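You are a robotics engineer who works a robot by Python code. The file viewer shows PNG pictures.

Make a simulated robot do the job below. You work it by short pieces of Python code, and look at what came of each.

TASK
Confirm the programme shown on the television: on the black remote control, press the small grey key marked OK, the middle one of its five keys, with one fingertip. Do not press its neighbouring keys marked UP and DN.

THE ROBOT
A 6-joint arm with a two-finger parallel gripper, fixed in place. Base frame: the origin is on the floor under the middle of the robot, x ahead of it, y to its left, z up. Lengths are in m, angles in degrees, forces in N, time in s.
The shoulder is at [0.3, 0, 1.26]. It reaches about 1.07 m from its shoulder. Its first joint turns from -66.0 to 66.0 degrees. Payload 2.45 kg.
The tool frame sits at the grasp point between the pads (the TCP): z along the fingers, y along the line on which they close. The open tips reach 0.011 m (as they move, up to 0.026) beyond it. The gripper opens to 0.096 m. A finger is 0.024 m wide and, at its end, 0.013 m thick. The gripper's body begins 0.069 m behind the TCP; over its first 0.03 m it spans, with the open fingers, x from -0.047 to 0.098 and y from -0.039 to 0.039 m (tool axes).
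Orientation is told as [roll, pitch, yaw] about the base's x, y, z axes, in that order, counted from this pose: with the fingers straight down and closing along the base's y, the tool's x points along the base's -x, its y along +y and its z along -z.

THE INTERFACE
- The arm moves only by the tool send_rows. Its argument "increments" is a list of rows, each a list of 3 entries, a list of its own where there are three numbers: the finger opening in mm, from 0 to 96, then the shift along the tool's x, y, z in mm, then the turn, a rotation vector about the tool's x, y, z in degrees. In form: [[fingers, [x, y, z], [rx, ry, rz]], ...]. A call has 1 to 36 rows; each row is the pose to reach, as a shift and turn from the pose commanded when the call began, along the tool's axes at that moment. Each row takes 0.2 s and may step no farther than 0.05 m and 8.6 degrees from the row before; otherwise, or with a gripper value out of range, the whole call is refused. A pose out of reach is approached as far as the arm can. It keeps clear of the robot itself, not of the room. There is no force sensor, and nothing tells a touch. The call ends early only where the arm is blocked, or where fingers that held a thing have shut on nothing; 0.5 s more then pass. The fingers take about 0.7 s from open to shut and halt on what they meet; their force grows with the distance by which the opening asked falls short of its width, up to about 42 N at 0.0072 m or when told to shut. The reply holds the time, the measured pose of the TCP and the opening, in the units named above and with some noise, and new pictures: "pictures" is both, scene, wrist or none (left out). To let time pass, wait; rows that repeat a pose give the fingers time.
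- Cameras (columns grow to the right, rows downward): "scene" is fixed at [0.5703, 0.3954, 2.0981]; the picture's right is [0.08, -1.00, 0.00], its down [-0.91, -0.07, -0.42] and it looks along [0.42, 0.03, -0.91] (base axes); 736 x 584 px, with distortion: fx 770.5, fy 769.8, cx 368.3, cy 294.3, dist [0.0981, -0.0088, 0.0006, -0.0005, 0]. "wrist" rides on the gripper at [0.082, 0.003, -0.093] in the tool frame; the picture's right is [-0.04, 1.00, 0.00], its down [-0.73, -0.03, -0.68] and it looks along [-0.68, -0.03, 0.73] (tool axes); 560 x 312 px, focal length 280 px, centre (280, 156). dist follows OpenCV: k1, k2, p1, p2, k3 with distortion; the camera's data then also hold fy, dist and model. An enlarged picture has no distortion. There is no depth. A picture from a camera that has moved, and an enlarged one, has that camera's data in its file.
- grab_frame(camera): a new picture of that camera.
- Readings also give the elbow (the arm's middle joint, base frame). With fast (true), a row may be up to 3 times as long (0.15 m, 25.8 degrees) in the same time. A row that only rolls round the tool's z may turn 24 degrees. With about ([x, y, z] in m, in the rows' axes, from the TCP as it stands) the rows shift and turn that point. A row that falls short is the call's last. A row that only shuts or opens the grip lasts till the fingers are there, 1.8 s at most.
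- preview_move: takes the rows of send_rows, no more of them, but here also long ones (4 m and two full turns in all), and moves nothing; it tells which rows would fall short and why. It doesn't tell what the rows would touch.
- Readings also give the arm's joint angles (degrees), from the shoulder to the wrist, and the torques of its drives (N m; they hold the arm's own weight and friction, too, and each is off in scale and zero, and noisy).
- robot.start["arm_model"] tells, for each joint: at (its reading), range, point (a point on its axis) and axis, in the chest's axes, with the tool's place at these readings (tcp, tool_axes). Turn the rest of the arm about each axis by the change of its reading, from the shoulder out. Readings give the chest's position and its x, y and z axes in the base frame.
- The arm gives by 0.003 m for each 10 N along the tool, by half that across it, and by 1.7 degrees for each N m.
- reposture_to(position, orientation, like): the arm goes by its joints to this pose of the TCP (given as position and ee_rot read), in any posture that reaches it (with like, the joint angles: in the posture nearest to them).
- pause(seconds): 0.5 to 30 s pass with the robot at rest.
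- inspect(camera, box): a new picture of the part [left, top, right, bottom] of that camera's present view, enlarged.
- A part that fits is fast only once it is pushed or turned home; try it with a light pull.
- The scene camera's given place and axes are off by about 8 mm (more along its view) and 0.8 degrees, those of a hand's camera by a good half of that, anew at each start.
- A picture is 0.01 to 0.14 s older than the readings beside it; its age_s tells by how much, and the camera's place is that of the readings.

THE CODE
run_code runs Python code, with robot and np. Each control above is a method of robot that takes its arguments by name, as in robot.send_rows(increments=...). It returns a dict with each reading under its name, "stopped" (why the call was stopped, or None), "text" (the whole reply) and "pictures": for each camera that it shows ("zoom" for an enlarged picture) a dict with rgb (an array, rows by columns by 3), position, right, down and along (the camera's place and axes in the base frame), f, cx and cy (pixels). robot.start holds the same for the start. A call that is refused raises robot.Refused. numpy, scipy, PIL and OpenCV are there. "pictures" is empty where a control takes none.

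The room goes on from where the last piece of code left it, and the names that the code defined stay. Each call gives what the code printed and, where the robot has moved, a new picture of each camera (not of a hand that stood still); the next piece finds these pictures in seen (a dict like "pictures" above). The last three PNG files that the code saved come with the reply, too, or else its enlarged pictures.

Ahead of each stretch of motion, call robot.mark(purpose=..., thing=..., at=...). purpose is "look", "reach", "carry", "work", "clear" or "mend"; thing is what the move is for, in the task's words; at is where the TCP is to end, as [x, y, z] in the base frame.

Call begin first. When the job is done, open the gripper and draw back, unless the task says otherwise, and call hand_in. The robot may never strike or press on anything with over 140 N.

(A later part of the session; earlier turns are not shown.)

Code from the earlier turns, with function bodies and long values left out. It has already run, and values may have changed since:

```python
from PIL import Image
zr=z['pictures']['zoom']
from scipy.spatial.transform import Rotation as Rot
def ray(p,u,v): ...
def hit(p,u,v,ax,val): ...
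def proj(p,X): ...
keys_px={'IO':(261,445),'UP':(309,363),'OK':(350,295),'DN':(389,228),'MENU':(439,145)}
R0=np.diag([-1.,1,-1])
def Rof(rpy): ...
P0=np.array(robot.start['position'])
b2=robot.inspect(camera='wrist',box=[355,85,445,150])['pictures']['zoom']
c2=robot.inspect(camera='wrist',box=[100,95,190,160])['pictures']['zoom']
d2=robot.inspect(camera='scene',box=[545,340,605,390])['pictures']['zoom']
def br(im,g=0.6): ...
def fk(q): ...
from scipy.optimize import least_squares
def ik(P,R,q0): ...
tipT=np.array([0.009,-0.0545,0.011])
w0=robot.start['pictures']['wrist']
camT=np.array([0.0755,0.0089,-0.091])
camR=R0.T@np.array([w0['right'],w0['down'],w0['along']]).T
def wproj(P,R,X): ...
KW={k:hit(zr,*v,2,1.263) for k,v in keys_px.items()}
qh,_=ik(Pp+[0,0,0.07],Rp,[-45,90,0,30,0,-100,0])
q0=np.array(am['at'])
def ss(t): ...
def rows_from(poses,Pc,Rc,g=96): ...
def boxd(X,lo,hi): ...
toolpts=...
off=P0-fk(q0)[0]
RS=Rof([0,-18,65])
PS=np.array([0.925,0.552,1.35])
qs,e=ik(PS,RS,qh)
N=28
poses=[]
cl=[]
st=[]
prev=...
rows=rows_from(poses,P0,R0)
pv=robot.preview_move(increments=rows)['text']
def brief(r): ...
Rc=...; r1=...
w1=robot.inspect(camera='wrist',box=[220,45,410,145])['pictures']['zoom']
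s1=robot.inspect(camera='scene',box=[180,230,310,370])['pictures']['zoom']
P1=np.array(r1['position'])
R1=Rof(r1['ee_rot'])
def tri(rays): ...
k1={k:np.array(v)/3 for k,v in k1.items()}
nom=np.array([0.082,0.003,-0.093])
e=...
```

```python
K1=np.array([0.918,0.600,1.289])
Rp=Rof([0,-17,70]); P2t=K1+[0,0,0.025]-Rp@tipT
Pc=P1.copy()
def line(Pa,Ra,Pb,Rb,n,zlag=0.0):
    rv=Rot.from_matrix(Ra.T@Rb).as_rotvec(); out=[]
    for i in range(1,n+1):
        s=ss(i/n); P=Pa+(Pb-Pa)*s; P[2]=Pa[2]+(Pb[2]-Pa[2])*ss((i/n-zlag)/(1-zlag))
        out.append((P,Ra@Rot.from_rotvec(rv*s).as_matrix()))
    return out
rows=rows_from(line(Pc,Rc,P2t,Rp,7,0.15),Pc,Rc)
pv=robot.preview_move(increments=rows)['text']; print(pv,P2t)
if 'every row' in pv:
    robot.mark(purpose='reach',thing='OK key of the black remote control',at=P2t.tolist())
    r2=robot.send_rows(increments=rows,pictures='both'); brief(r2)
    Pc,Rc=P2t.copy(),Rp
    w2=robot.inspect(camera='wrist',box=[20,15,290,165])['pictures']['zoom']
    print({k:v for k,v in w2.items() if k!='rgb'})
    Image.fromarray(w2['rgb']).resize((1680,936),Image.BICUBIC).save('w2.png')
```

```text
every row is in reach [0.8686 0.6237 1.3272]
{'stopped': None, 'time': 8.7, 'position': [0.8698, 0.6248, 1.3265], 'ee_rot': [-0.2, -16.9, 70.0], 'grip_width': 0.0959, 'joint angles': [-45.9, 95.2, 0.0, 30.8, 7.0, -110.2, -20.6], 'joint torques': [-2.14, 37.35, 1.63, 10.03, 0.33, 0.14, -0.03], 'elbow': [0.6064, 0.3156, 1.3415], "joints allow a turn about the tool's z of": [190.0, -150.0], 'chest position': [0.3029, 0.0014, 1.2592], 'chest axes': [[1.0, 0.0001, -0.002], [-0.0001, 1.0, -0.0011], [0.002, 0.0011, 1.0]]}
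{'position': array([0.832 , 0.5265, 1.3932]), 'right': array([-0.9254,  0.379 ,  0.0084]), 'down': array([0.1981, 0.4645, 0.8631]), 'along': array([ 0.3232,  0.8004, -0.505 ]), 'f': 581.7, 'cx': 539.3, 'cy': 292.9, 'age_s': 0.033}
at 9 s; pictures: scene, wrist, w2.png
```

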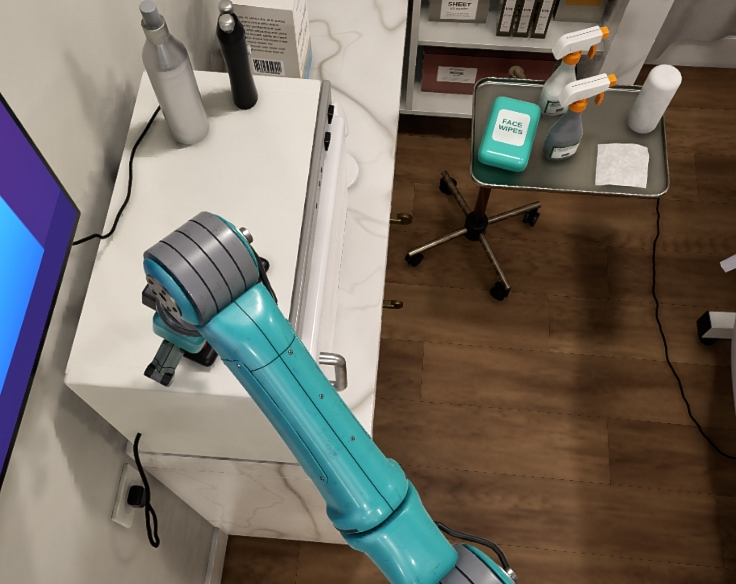

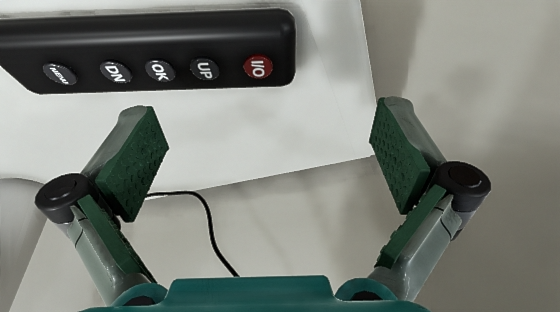

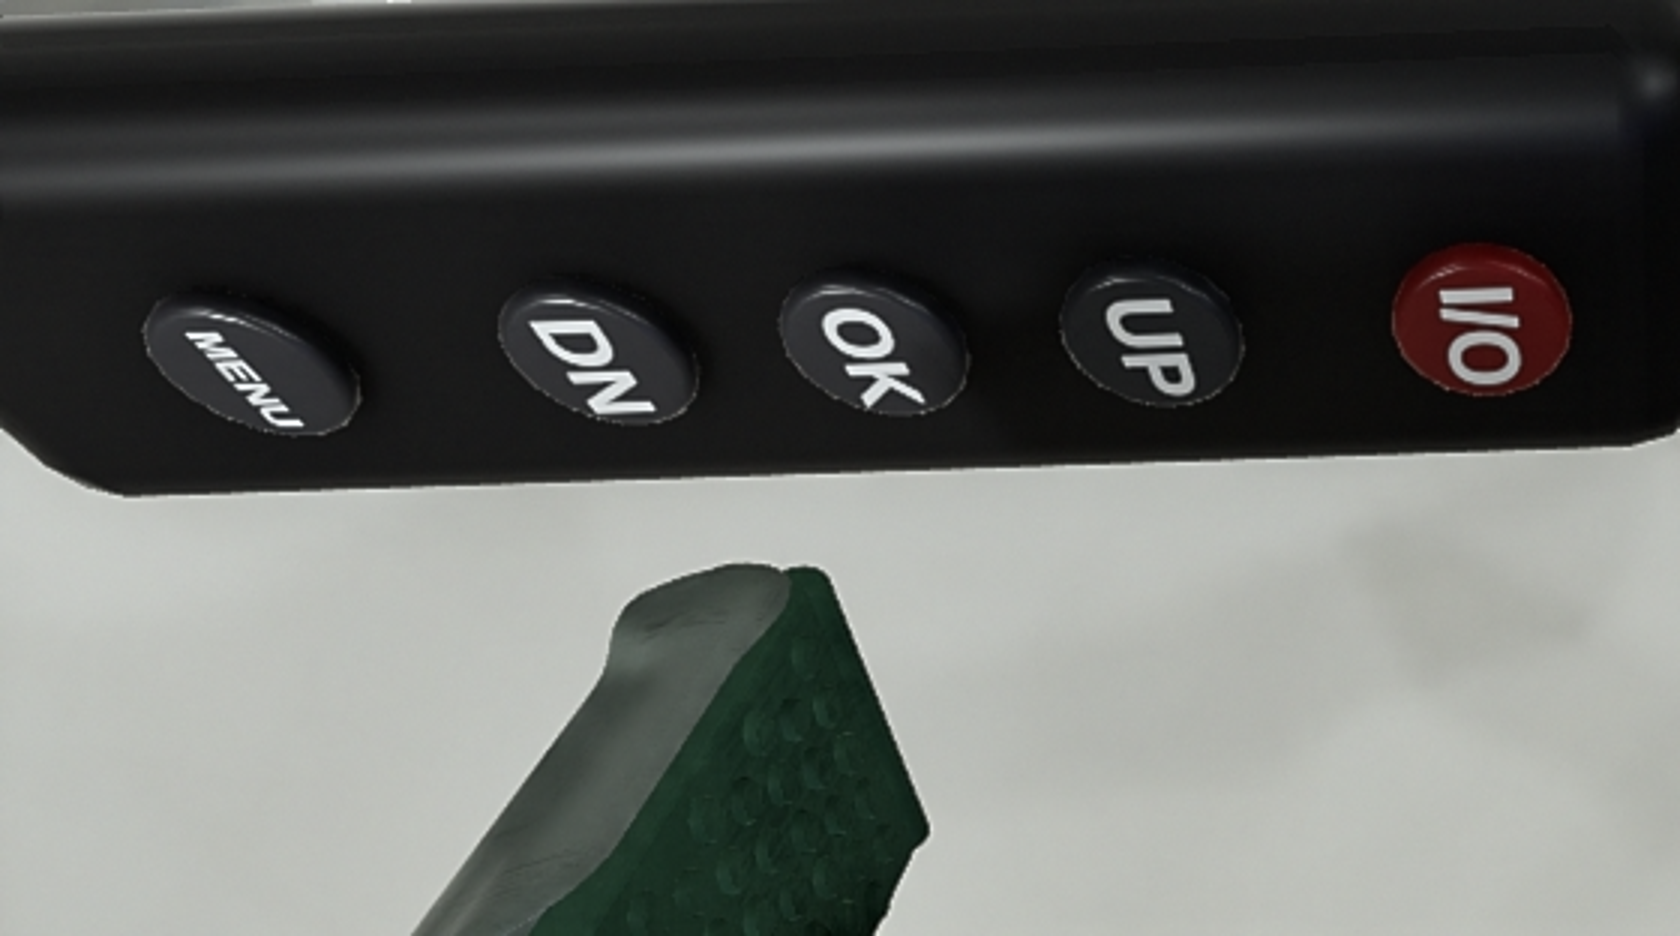

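```python
k2={'IO':(1482,336),'UP':(1150,347),'OK':(872,359),'DN':(595,368),'MENU':(246,381)}
k2={k:np.array(v)/3 for k,v in k2.items()}
def cen(p,uv,r):
    im=p['rgb'].astype(float).min(2); H,W=im.shape; yy,xx=np.mgrid[:H,:W]
    m=((xx+.5-uv[0])**2+(yy+.5-uv[1])**2<r*r); w=np.clip((im-100)/60,0,1)*m
    return np.array([(w*(xx+.5)).sum(),(w*(yy+.5)).sum()])/w.sum()
c1={k:cen(w1,v,20) for k,v in k1.items()}; c2_={k:cen(w2,v,24) for k,v in k2.items()}; cs={k:cen(zr,v,21) for k,v in keys_px.items()}
print(c1,c2_,cs)
P2=np.array(r2['position']); R2=Rof(r2['ee_rot'])
for k in k1:
    o1,d1=ray(w1,*k1[k]); o2,d2_=ray(w2,*k2[k])
    X,e=tri([(o1+R1@(camT-nom),d1),(o2+R2@(camT-nom),d2_)])
    o1,d1=ray(w1,*c1[k]); o2,d2_=ray(w2,*c2_[k])
    X2,e2=tri([(o1+R1@(camT-nom),d1),(o2+R2@(camT-nom),d2_)]); print(k,X,e,X2,e2)
def axes(p): return np.array([p['right'],p['down'],p['along']]).T
camRn=Rot.from_matrix([R0.T@axes(w0),R1.T@axes(w1),R2.T@axes(w2)]).mean().as_matrix()
def nrm(p,uv): return np.array([(uv[0]-p['cx'])/p['f'],(uv[1]-p['cy'])/p['f']])
# pad tip corners (sharp-corner extrapolation) from tips.png (x2)
pads=[(nrm(b2,(356/2,118/2)),[.012,.048,.011]),(nrm(b2,(256/2,562/2)),[-.012,.048,.011]),(nrm(c2,(634/2,(727-624)/2)),[.012,-.048,.011]),(nrm(c2,(798/2,(1146-624)/2)),[-.012,-.048,.011])]
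names=list(k1)
views=[(w1,c1,r1),(w2,c2_,r2)]
def ba(views):
    nv=len(views)
    def unpack(x):
        return x[:3],x[3:6],x[6:9],x[9:12],x[12],x[13:23].reshape(5,2),x[23:].reshape(nv,6)
    def res(x):
        ct_,cr,st_,sr,kz,kxy,dp=unpack(x); r=[]
        CR=camRn@Rot.from_rotvec(cr).as_matrix()
        r+=list((ct_-nom)/0.0045)+list(cr/np.radians(.45))+list(st_/np.array([.008,.008,.014]))+list(sr/np.radians(.8))
        for n_,X in pads:
            d=CR.T@(np.array(X)-ct_); r+=list((d[:2]/d[2]-n_)/0.004)
        for (p,cc,rr),e in zip(views,dp):
            R=Rof(rr['ee_rot'])@Rot.from_rotvec(e[3:]).as_matrix(); P=np.array(rr['position'])+e[:3]
            r+=list(e[:3]/0.0005)+list(e[3:]/np.radians(.15))
            r+=list((P+R@nom-p['position'])/0.0007)+list(Rot.from_matrix((R@camRn).T@axes(p)).as_rotvec()/np.radians(.15))
            for i,k in enumerate(names):
                if k not in cc: continue
                d=CR.T@(R.T@(np.r_[kxy[i],kz]-P)-ct_); r+=list((d[:2]/d[2]-nrm(p,cc[k]))/0.0012)
        SR=axes(zr)@Rot.from_rotvec(sr).as_matrix()
        for i,k in enumerate(names):
            d=SR.T@(np.r_[kxy[i],kz]-zr['position']-axes(zr)@st_); r+=list((d[:2]/d[2]-nrm(zr,cs[k]))/0.0003)
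        return np.array(r)
    x0=np.r_[camT,np.zeros(9),1.289,np.array([KW[k][:2] for k in names]).ravel(),np.zeros(6*nv)]
    s=least_squares(res,x0,x_scale=0.001); cov=np.linalg.inv(s.jac.T@s.jac)
    u=unpack(s.x); print('chi2',2*s.cost,'n',len(s.fun)-len(x0)); print('cam',u[0],np.degrees(u[1]),'scene',u[2],np.degrees(u[3])); print('z',u[4],np.sqrt(cov[12,12]),'\n',u[5],np.sqrt(np.diag(cov))[17:19]); print(u[6])
    return u
u=ba(views)
CR=camRn@Rot.from_rotvec(u[1]).as_matrix()
# finger outline on its near side
for q in [(830,575),(790,567),(745,563),(690,572),(640,592),(615,630),(606,680)]:
    d=CR@np.r_[nrm(w2,np.array(q)/3),1]; print(q,u[0]+d*(0.011-u[0][0])/d[0])
```

```text
{'IO': array([491.1094, 133.7718]), 'UP': array([374.788 , 144.3535]), 'OK': array([276.3997, 153.1847]), 'DN': array([181.3077, 162.4271]), 'MENU': array([ 63.1144, 172.7338])} {'IO': array([493.7503, 111.1241]), 'UP': array([384.0743, 115.0337]), 'OK': array([289.8229, 118.1109]), 'DN': array([197.5739, 121.8628]), 'MENU': array([ 80.6003, 124.9185])} {'IO': array([261.5559, 444.7941]), 'UP': array([309.6121, 363.3115]), 'OK': array([350.9148, 294.3993]), 'DN': array([389.9658, 227.2017]), 'MENU': array([440.7818, 144.5425])}
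IO [0.8744 0.6208 1.2862] [0.0006, 0.0006] [0.8743 0.6204 1.2866] [0.0004, 0.0004]
UP [0.8985 0.6109 1.2874] [0.0005, 0.0005] [0.8983 0.6109 1.2873] [0.0005, 0.0005]
OK [0.9192 0.6033 1.2874] [0.0007, 0.0007] [0.9189 0.6028 1.2877] [0.0006, 0.0006]
DN [0.9395 0.5954 1.2879] [0.0006, 0.0006] [0.9393 0.595  1.2881] [0.0006, 0.0006]
MENU [0.9653 0.5854 1.2884] [0.0007, 0.0007] [0.965  0.585  1.2885] [0.0006, 0.0006]
chi2 15.951945046253044 n 39
cam [ 0.0757  0.0085 -0.0918] [0.0543 0.2514 0.1105] scene [-0.0027 -0.0013 -0.004 ] [ 0.272  -0.4809 -0.0727]
z 1.288372620986016 0.0010437473627756704 
 [[0.8723 0.6189]
 [0.8963 0.6101]
 [0.917  0.6024]
 [0.9375 0.595 ]
 [0.9634 0.5852]] [0.0007 0.001 ]
[[ 0.0002 -0.0001 -0.0001  0.0005 -0.0003 -0.0005]
 [ 0.0005 -0.0001  0.0005 -0.001   0.0006  0.    ]]
(830, 575) [ 0.011  -0.0484  0.012 ]
(790, 567) [ 0.011  -0.0516  0.0132]
(745, 563) [ 0.011  -0.0551  0.0139]
(690, 572) [ 0.011  -0.0586  0.013 ]
(640, 592) [ 0.011  -0.0612  0.0107]
(615, 630) [ 0.011  -0.061   0.0061]
(606, 680) [ 0.011  -0.0592  0.0003]
at 9 s; pictures: none, as the robot has not moved
```

```python
K=np.r_[u[5][2],u[4]]; tipT=np.array([0.009,-0.054,0.0115])
Pest=P2+u[6][1][:3]
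print('tip now',Pest+R2@tipT-K)
dP=K+[0,0,0.004]-(Pest+R2@tipT); print(dP)
rows=rows_from(line(Pc,Rc,Pc+dP,Rc,4),Pc,Rc)
robot.mark(purpose='reach',thing='OK key of the black remote control',at=(P2+dP).tolist())
r3=robot.send_rows(increments=rows,pictures='both'); brief(r3); Pc=Pc+dP
w3=robot.inspect(camera='wrist',box=[10,35,280,185])['pictures']['zoom']
w3z=robot.inspect(camera='wrist',box=[75,70,215,148])['pictures']['zoom']
Image.fromarray(w3['rgb']).resize((1680,936),Image.BICUBIC).save('w3.png')
Image.fromarray(br(w3z['rgb'],.7)).resize((1680,936),Image.BICUBIC).save('w3z.png')
P3=np.array(r3['position']); R3=Rof(r3['ee_rot']); print(P3+R3@tipT-K)
```

```text
tip now [ 0.0023 -0.0012  0.0252]
[-0.0023  0.0012 -0.0212]
{'stopped': None, 'time': 9.8, 'position': [0.8666, 0.626, 1.305], 'ee_rot': [-0.2, -16.9, 69.9], 'grip_width': 0.0959, 'joint angles': [-46.1, 91.2, 0.0, 36.6, 7.1, -111.9, -20.2], 'joint torques': [-0.91, 38.54, 1.75, 9.19, 0.16, 0.35, -0.04], 'elbow': [0.6067, 0.3236, 1.3084], "joints allow a turn about the tool's z of": [190.0, -150.0], 'chest position': [0.3029, 0.0015, 1.2592], 'chest axes': [[1.0, 0.0, -0.002], [0.0, 1.0, -0.0012], [0.002, 0.0012, 1.0]]}
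[-0.0014  0.      0.0032]
at 10 s; pictures: scene, wrist, w3.png, w3z.png
```

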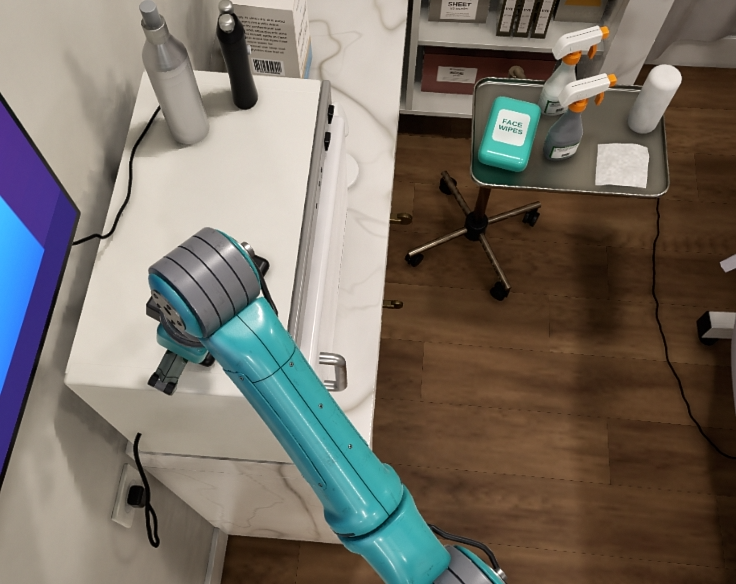

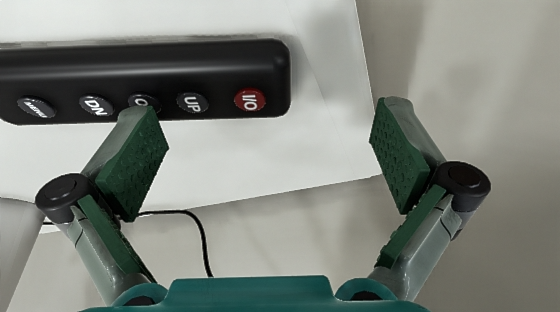

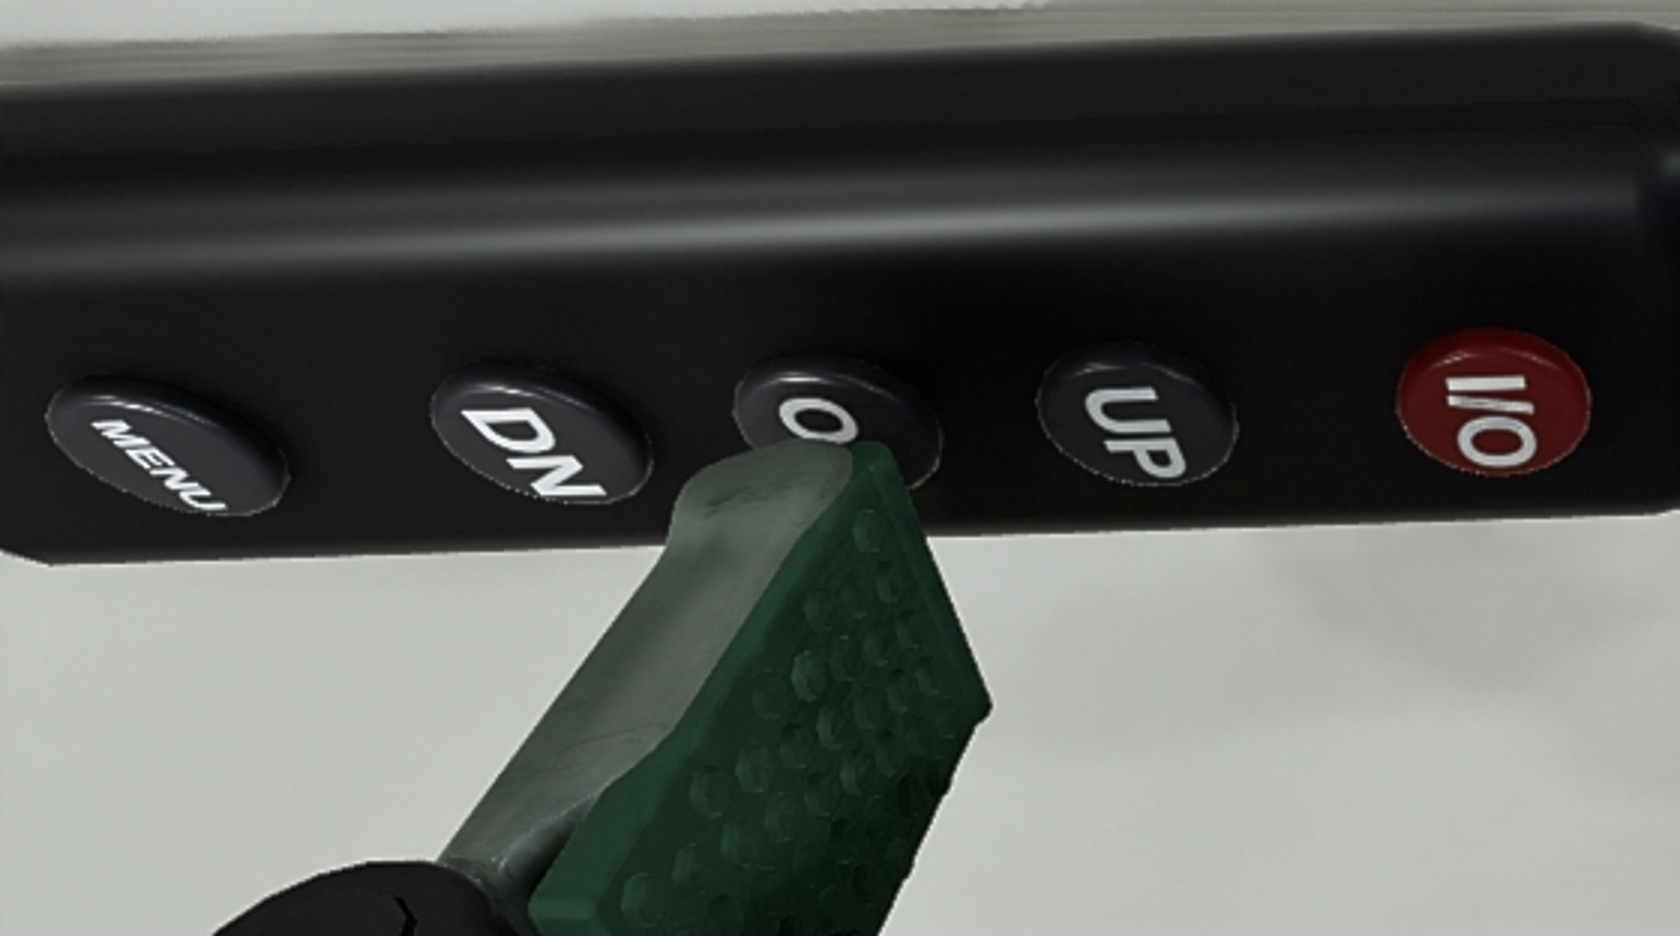

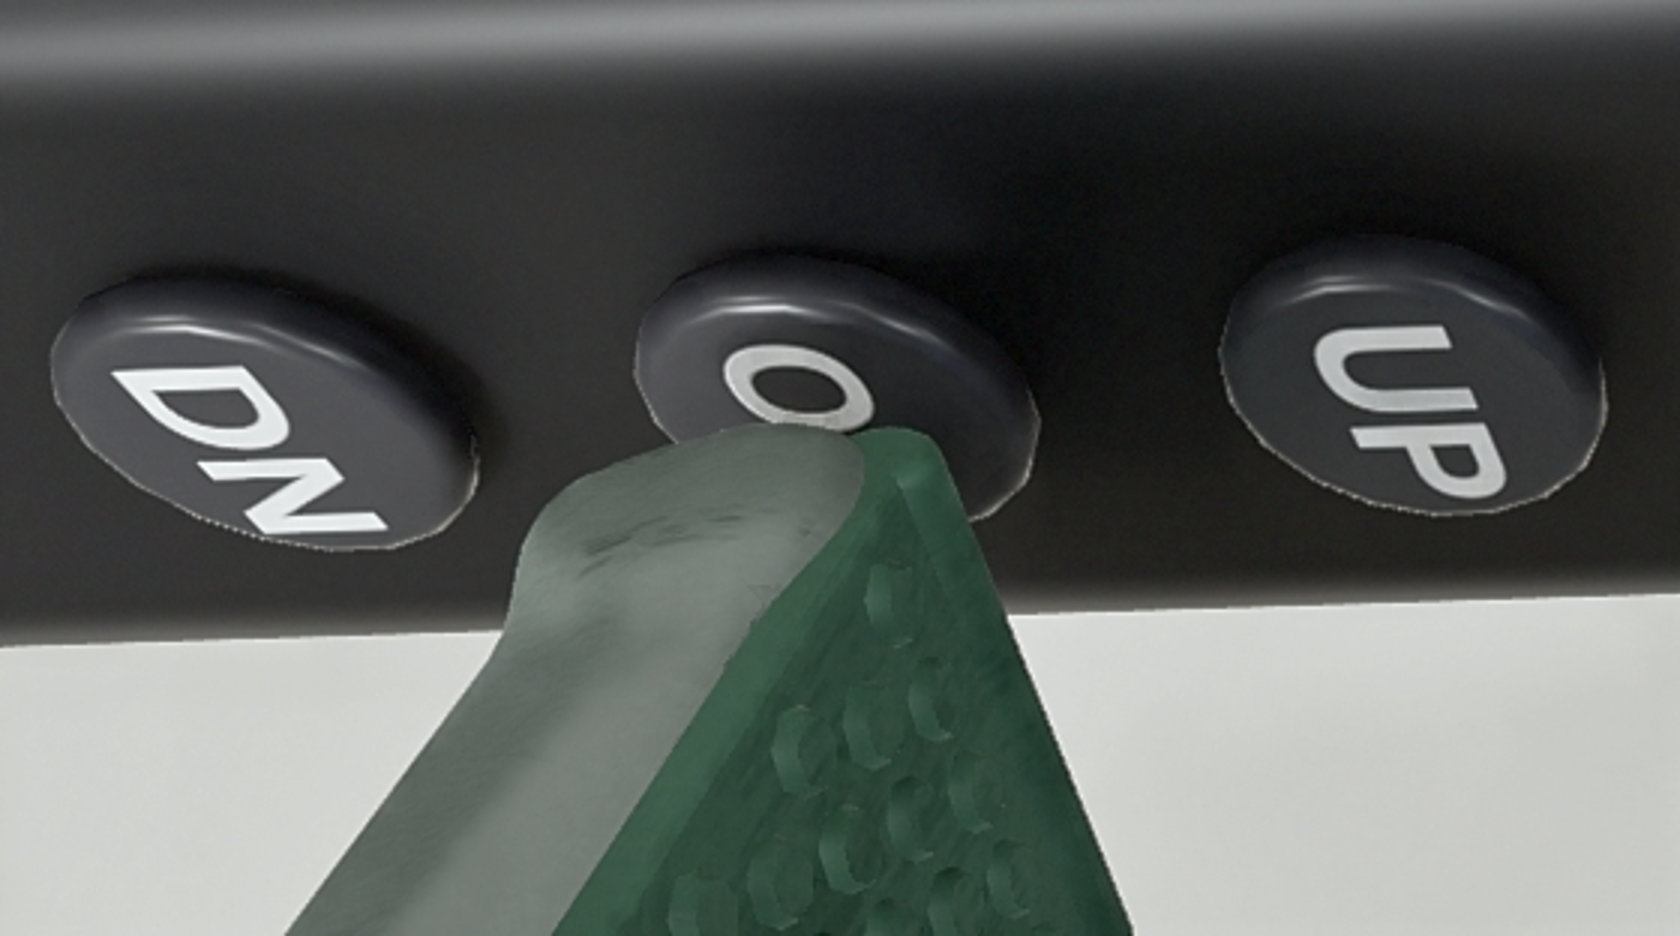

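```python
sc_before=seen['scene']['rgb'].copy()
dP=np.array([0.0005,0.0009,-0.0075])
rows=rows_from(line(Pc,Rc,Pc+dP,Rc,3),Pc,Rc)
robot.mark(purpose='work',thing='OK key of the black remote control',at=(P3+dP).tolist())
r4=robot.send_rows(increments=rows,pictures='both'); brief(r4); Pc=Pc+dP
w4z=robot.inspect(camera='wrist',box=[75,70,215,148])['pictures']['zoom']
Image.fromarray(br(w4z['rgb'],.7)).resize((1680,936),Image.BICUBIC).save('w4z.png')
P4=np.array(r4['position']); R4=Rof(r4['ee_rot']); print(P4-P3,P4+R4@tipT-K)
```

```text
{'stopped': None, 'time': 10.9, 'position': [0.8678, 0.6271, 1.2986], 'ee_rot': [-0.3, -16.9, 69.9], 'grip_width': 0.0959, 'joint angles': [-46.2, 90.5, 0.0, 37.1, 6.9, -111.7, -20.3], 'joint torques': [-0.51, 37.29, 1.27, 8.66, 0.16, 0.39, -0.07], 'elbow': [0.6076, 0.3216, 1.3025], "joints allow a turn about the tool's z of": [190.0, -150.0], 'chest position': [0.3028, 0.0013, 1.2593], 'chest axes': [[1.0, 0.0, -0.0019], [0.0, 1.0, -0.0011], [0.0019, 0.0011, 1.0]]}
[ 0.0012  0.0011 -0.0064] [-0.0002  0.0011 -0.0031]
at 11 s; pictures: scene, wrist, w4z.png
```

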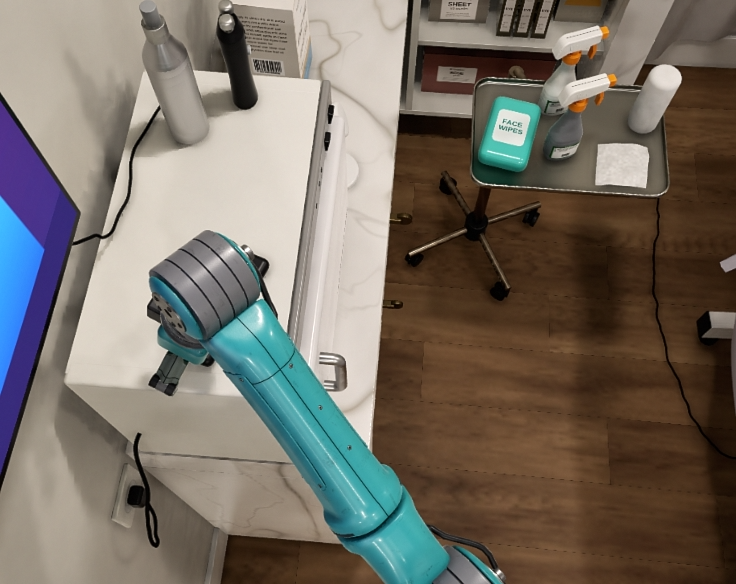

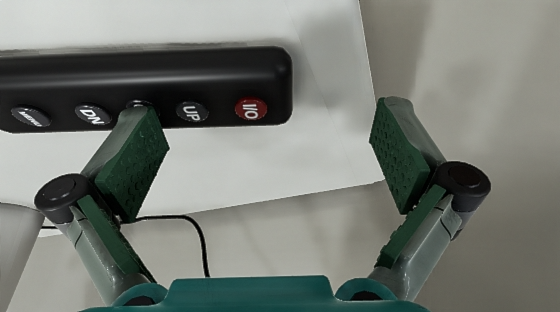

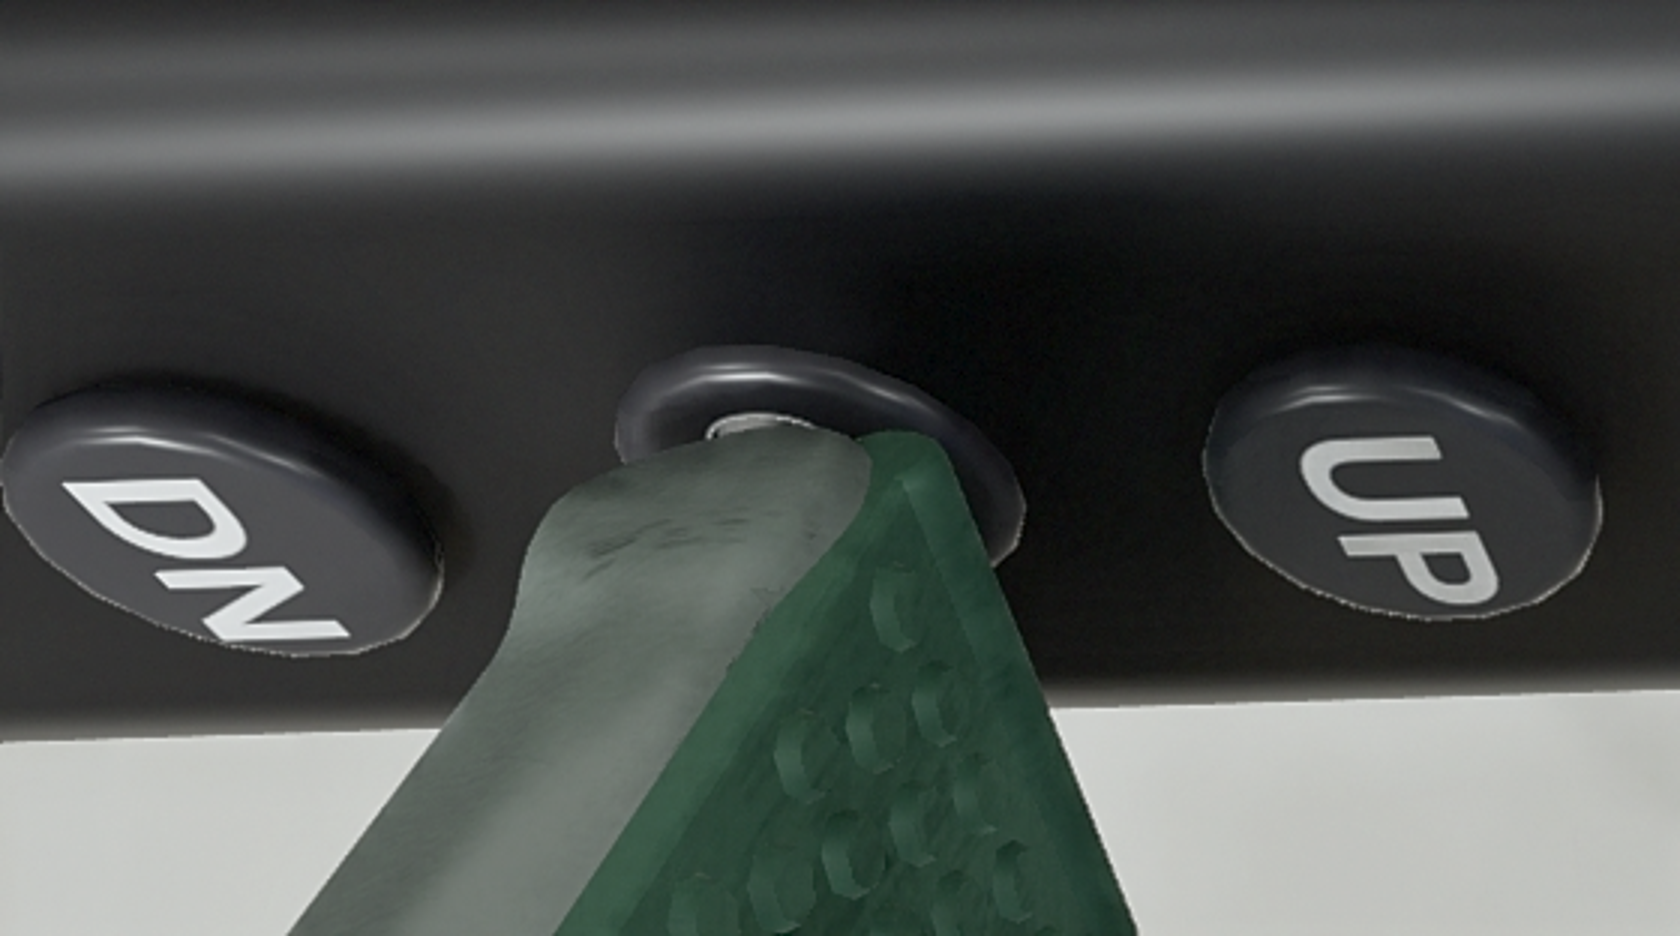

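```python
dP=np.array([0,0,-0.002])
rows=rows_from(line(Pc,Rc,Pc+dP,Rc,1),Pc,Rc)
robot.mark(purpose='work',thing='OK key of the black remote control',at=(P4+dP).tolist())
r5=robot.send_rows(increments=rows,pictures='both'); brief(r5); Pc=Pc+dP
w5z=robot.inspect(camera='wrist',box=[75,70,215,148])['pictures']['zoom']
Image.fromarray(br(w5z['rgb'],.7)).resize((1680,936),Image.BICUBIC).save('w5z.png')
P5=np.array(r5['position']); print(P5-P4)
```

```text
{'stopped': None, 'time': 11.6, 'position': [0.868, 0.6269, 1.2981], 'ee_rot': [-0.5, -16.9, 69.9], 'grip_width': 0.0959, 'joint angles': [-46.2, 90.4, 0.0, 37.4, 6.7, -111.7, -20.3], 'joint torques': [-1.42, 35.0, 1.42, 8.79, 0.22, -0.12, 0.11], 'elbow': [0.6076, 0.3189, 1.3044], "joints allow a turn about the tool's z of": [190.0, -150.0], 'chest position': [0.3028, 0.0013, 1.2593], 'chest axes': [[1.0, 0.0, -0.0019], [0.0, 1.0, -0.001], [0.0019, 0.001, 1.0]]}
[ 0.0002 -0.0002 -0.0005]
at 12 s; pictures: scene, wrist, w5z.png
```

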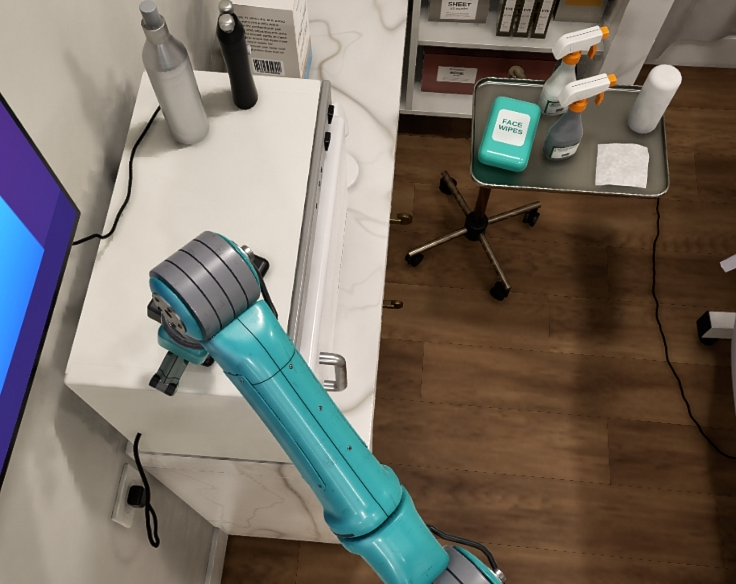

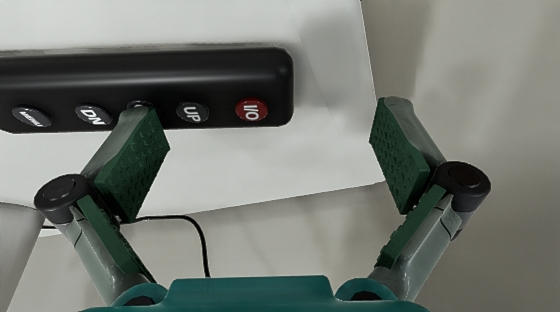

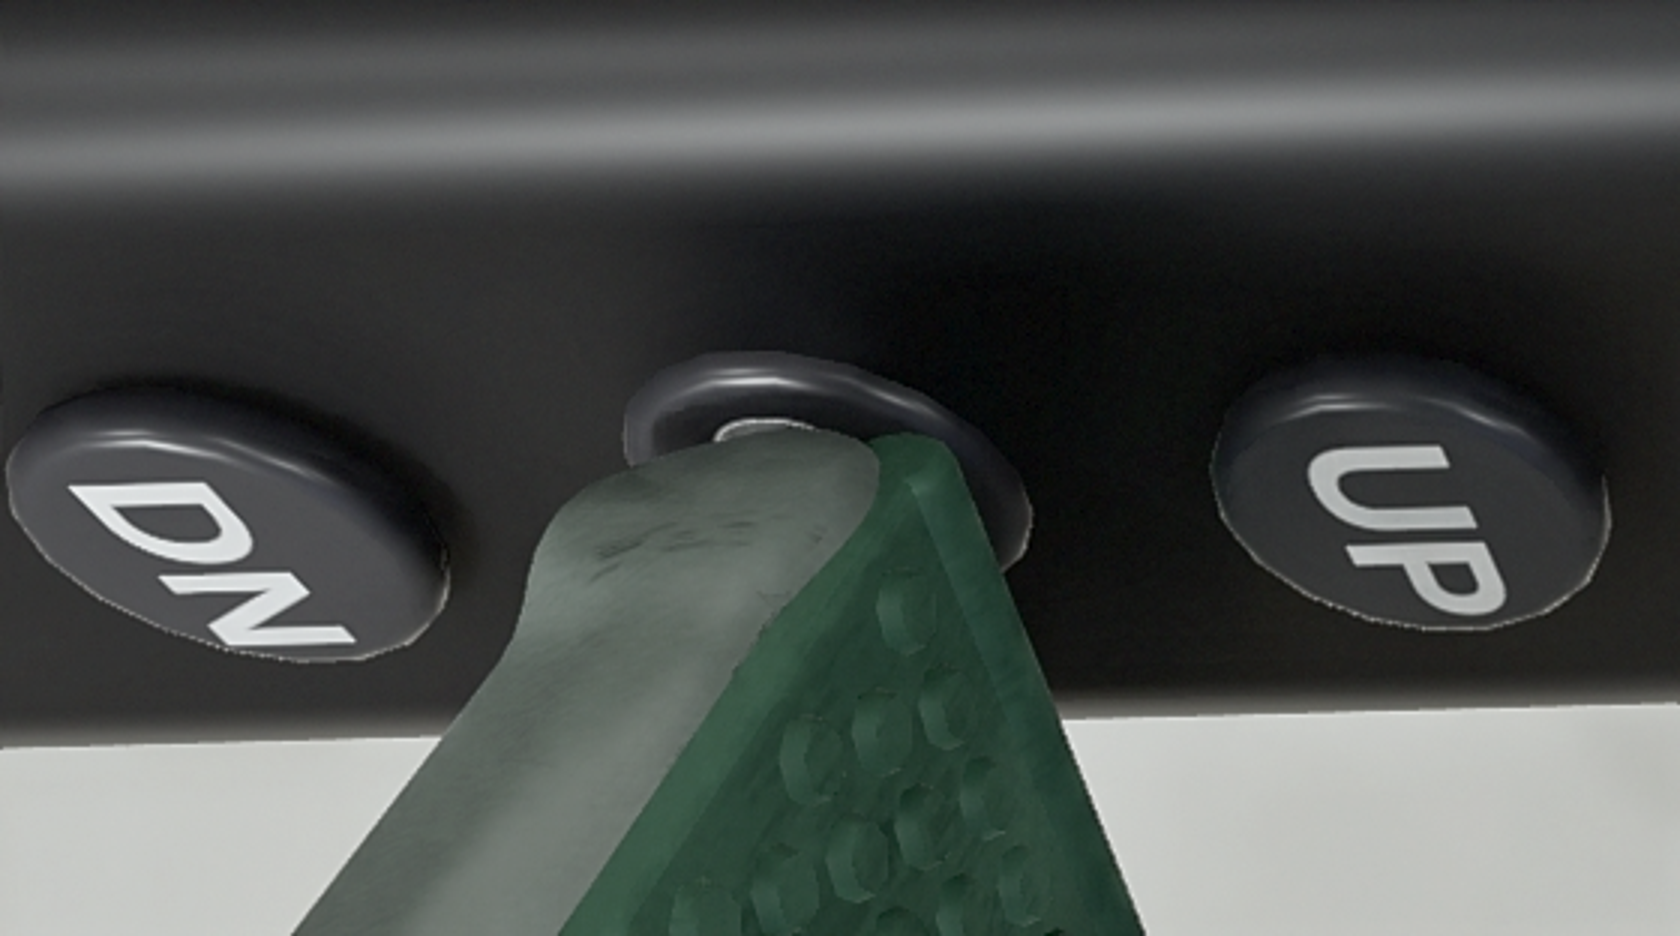

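```python
PE=np.array([0.925,0.535,1.41]); RE=Rof([0,-23,64])
print(ik(PE,RE,qh))
rv=Rot.from_matrix(Rc.T@RE).as_rotvec(); poses=[]; n=9
for i in range(1,n+1):
    t=i/n; s=ss((t-0.22)/0.78); P=Pc+(PE-Pc)*s; P[2]=Pc[2]+(PE[2]-Pc[2])*ss(t)
    poses.append((P,Rc@Rot.from_rotvec(rv*s).as_matrix()))
rows=rows_from(poses,Pc,Rc)
pv=robot.preview_move(increments=rows)['text']; print(pv)
if 'every row' in pv:
    robot.mark(purpose='clear',thing='OK key of the black remote control',at=PE.tolist())
    r6=robot.send_rows(increments=rows,pictures='both'); brief(r6); Pc,Rc=poses[-1]
    ze=robot.inspect(camera='scene',box=[160,240,290,375])
```

```text
(array([ -37.9681,   98.3594,    0.    ,   36.3769,   10.7773, -113.4904,
        -19.8665]), np.float64(2.6364502216217256e-12))
every row is in reach
{'stopped': None, 'time': 14.3, 'position': [0.9246, 0.5372, 1.4104], 'ee_rot': [0.0, -23.0, 64.1], 'grip_width': 0.0959, 'joint angles': [-38.0, 98.4, 0.0, 36.7, 10.8, -113.8, -19.8], 'joint torques': [-0.5, 37.22, 1.4, 9.49, 0.18, 0.54, -0.09], 'elbow': [0.6426, 0.2664, 1.3681], "joints allow a turn about the tool's z of": [190.0, -150.0], 'chest position': [0.3029, 0.0012, 1.2592], 'chest axes': [[1.0, -0.0001, -0.002], [0.0001, 1.0, -0.001], [0.002, 0.001, 1.0]]}
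at 14 s; pictures: scene, wrist, 038_zoom.png
```

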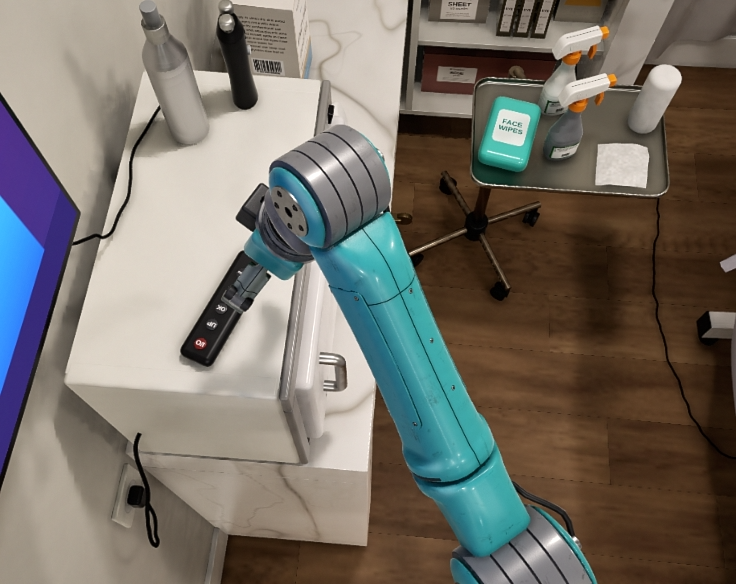

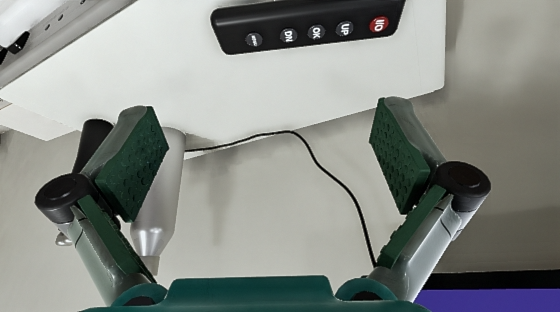

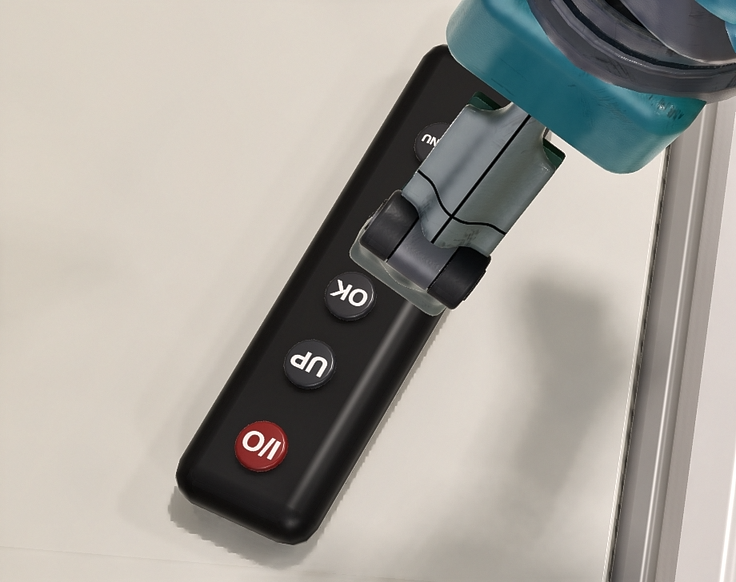

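Request:
hand_in()

```text
Handed in.
```

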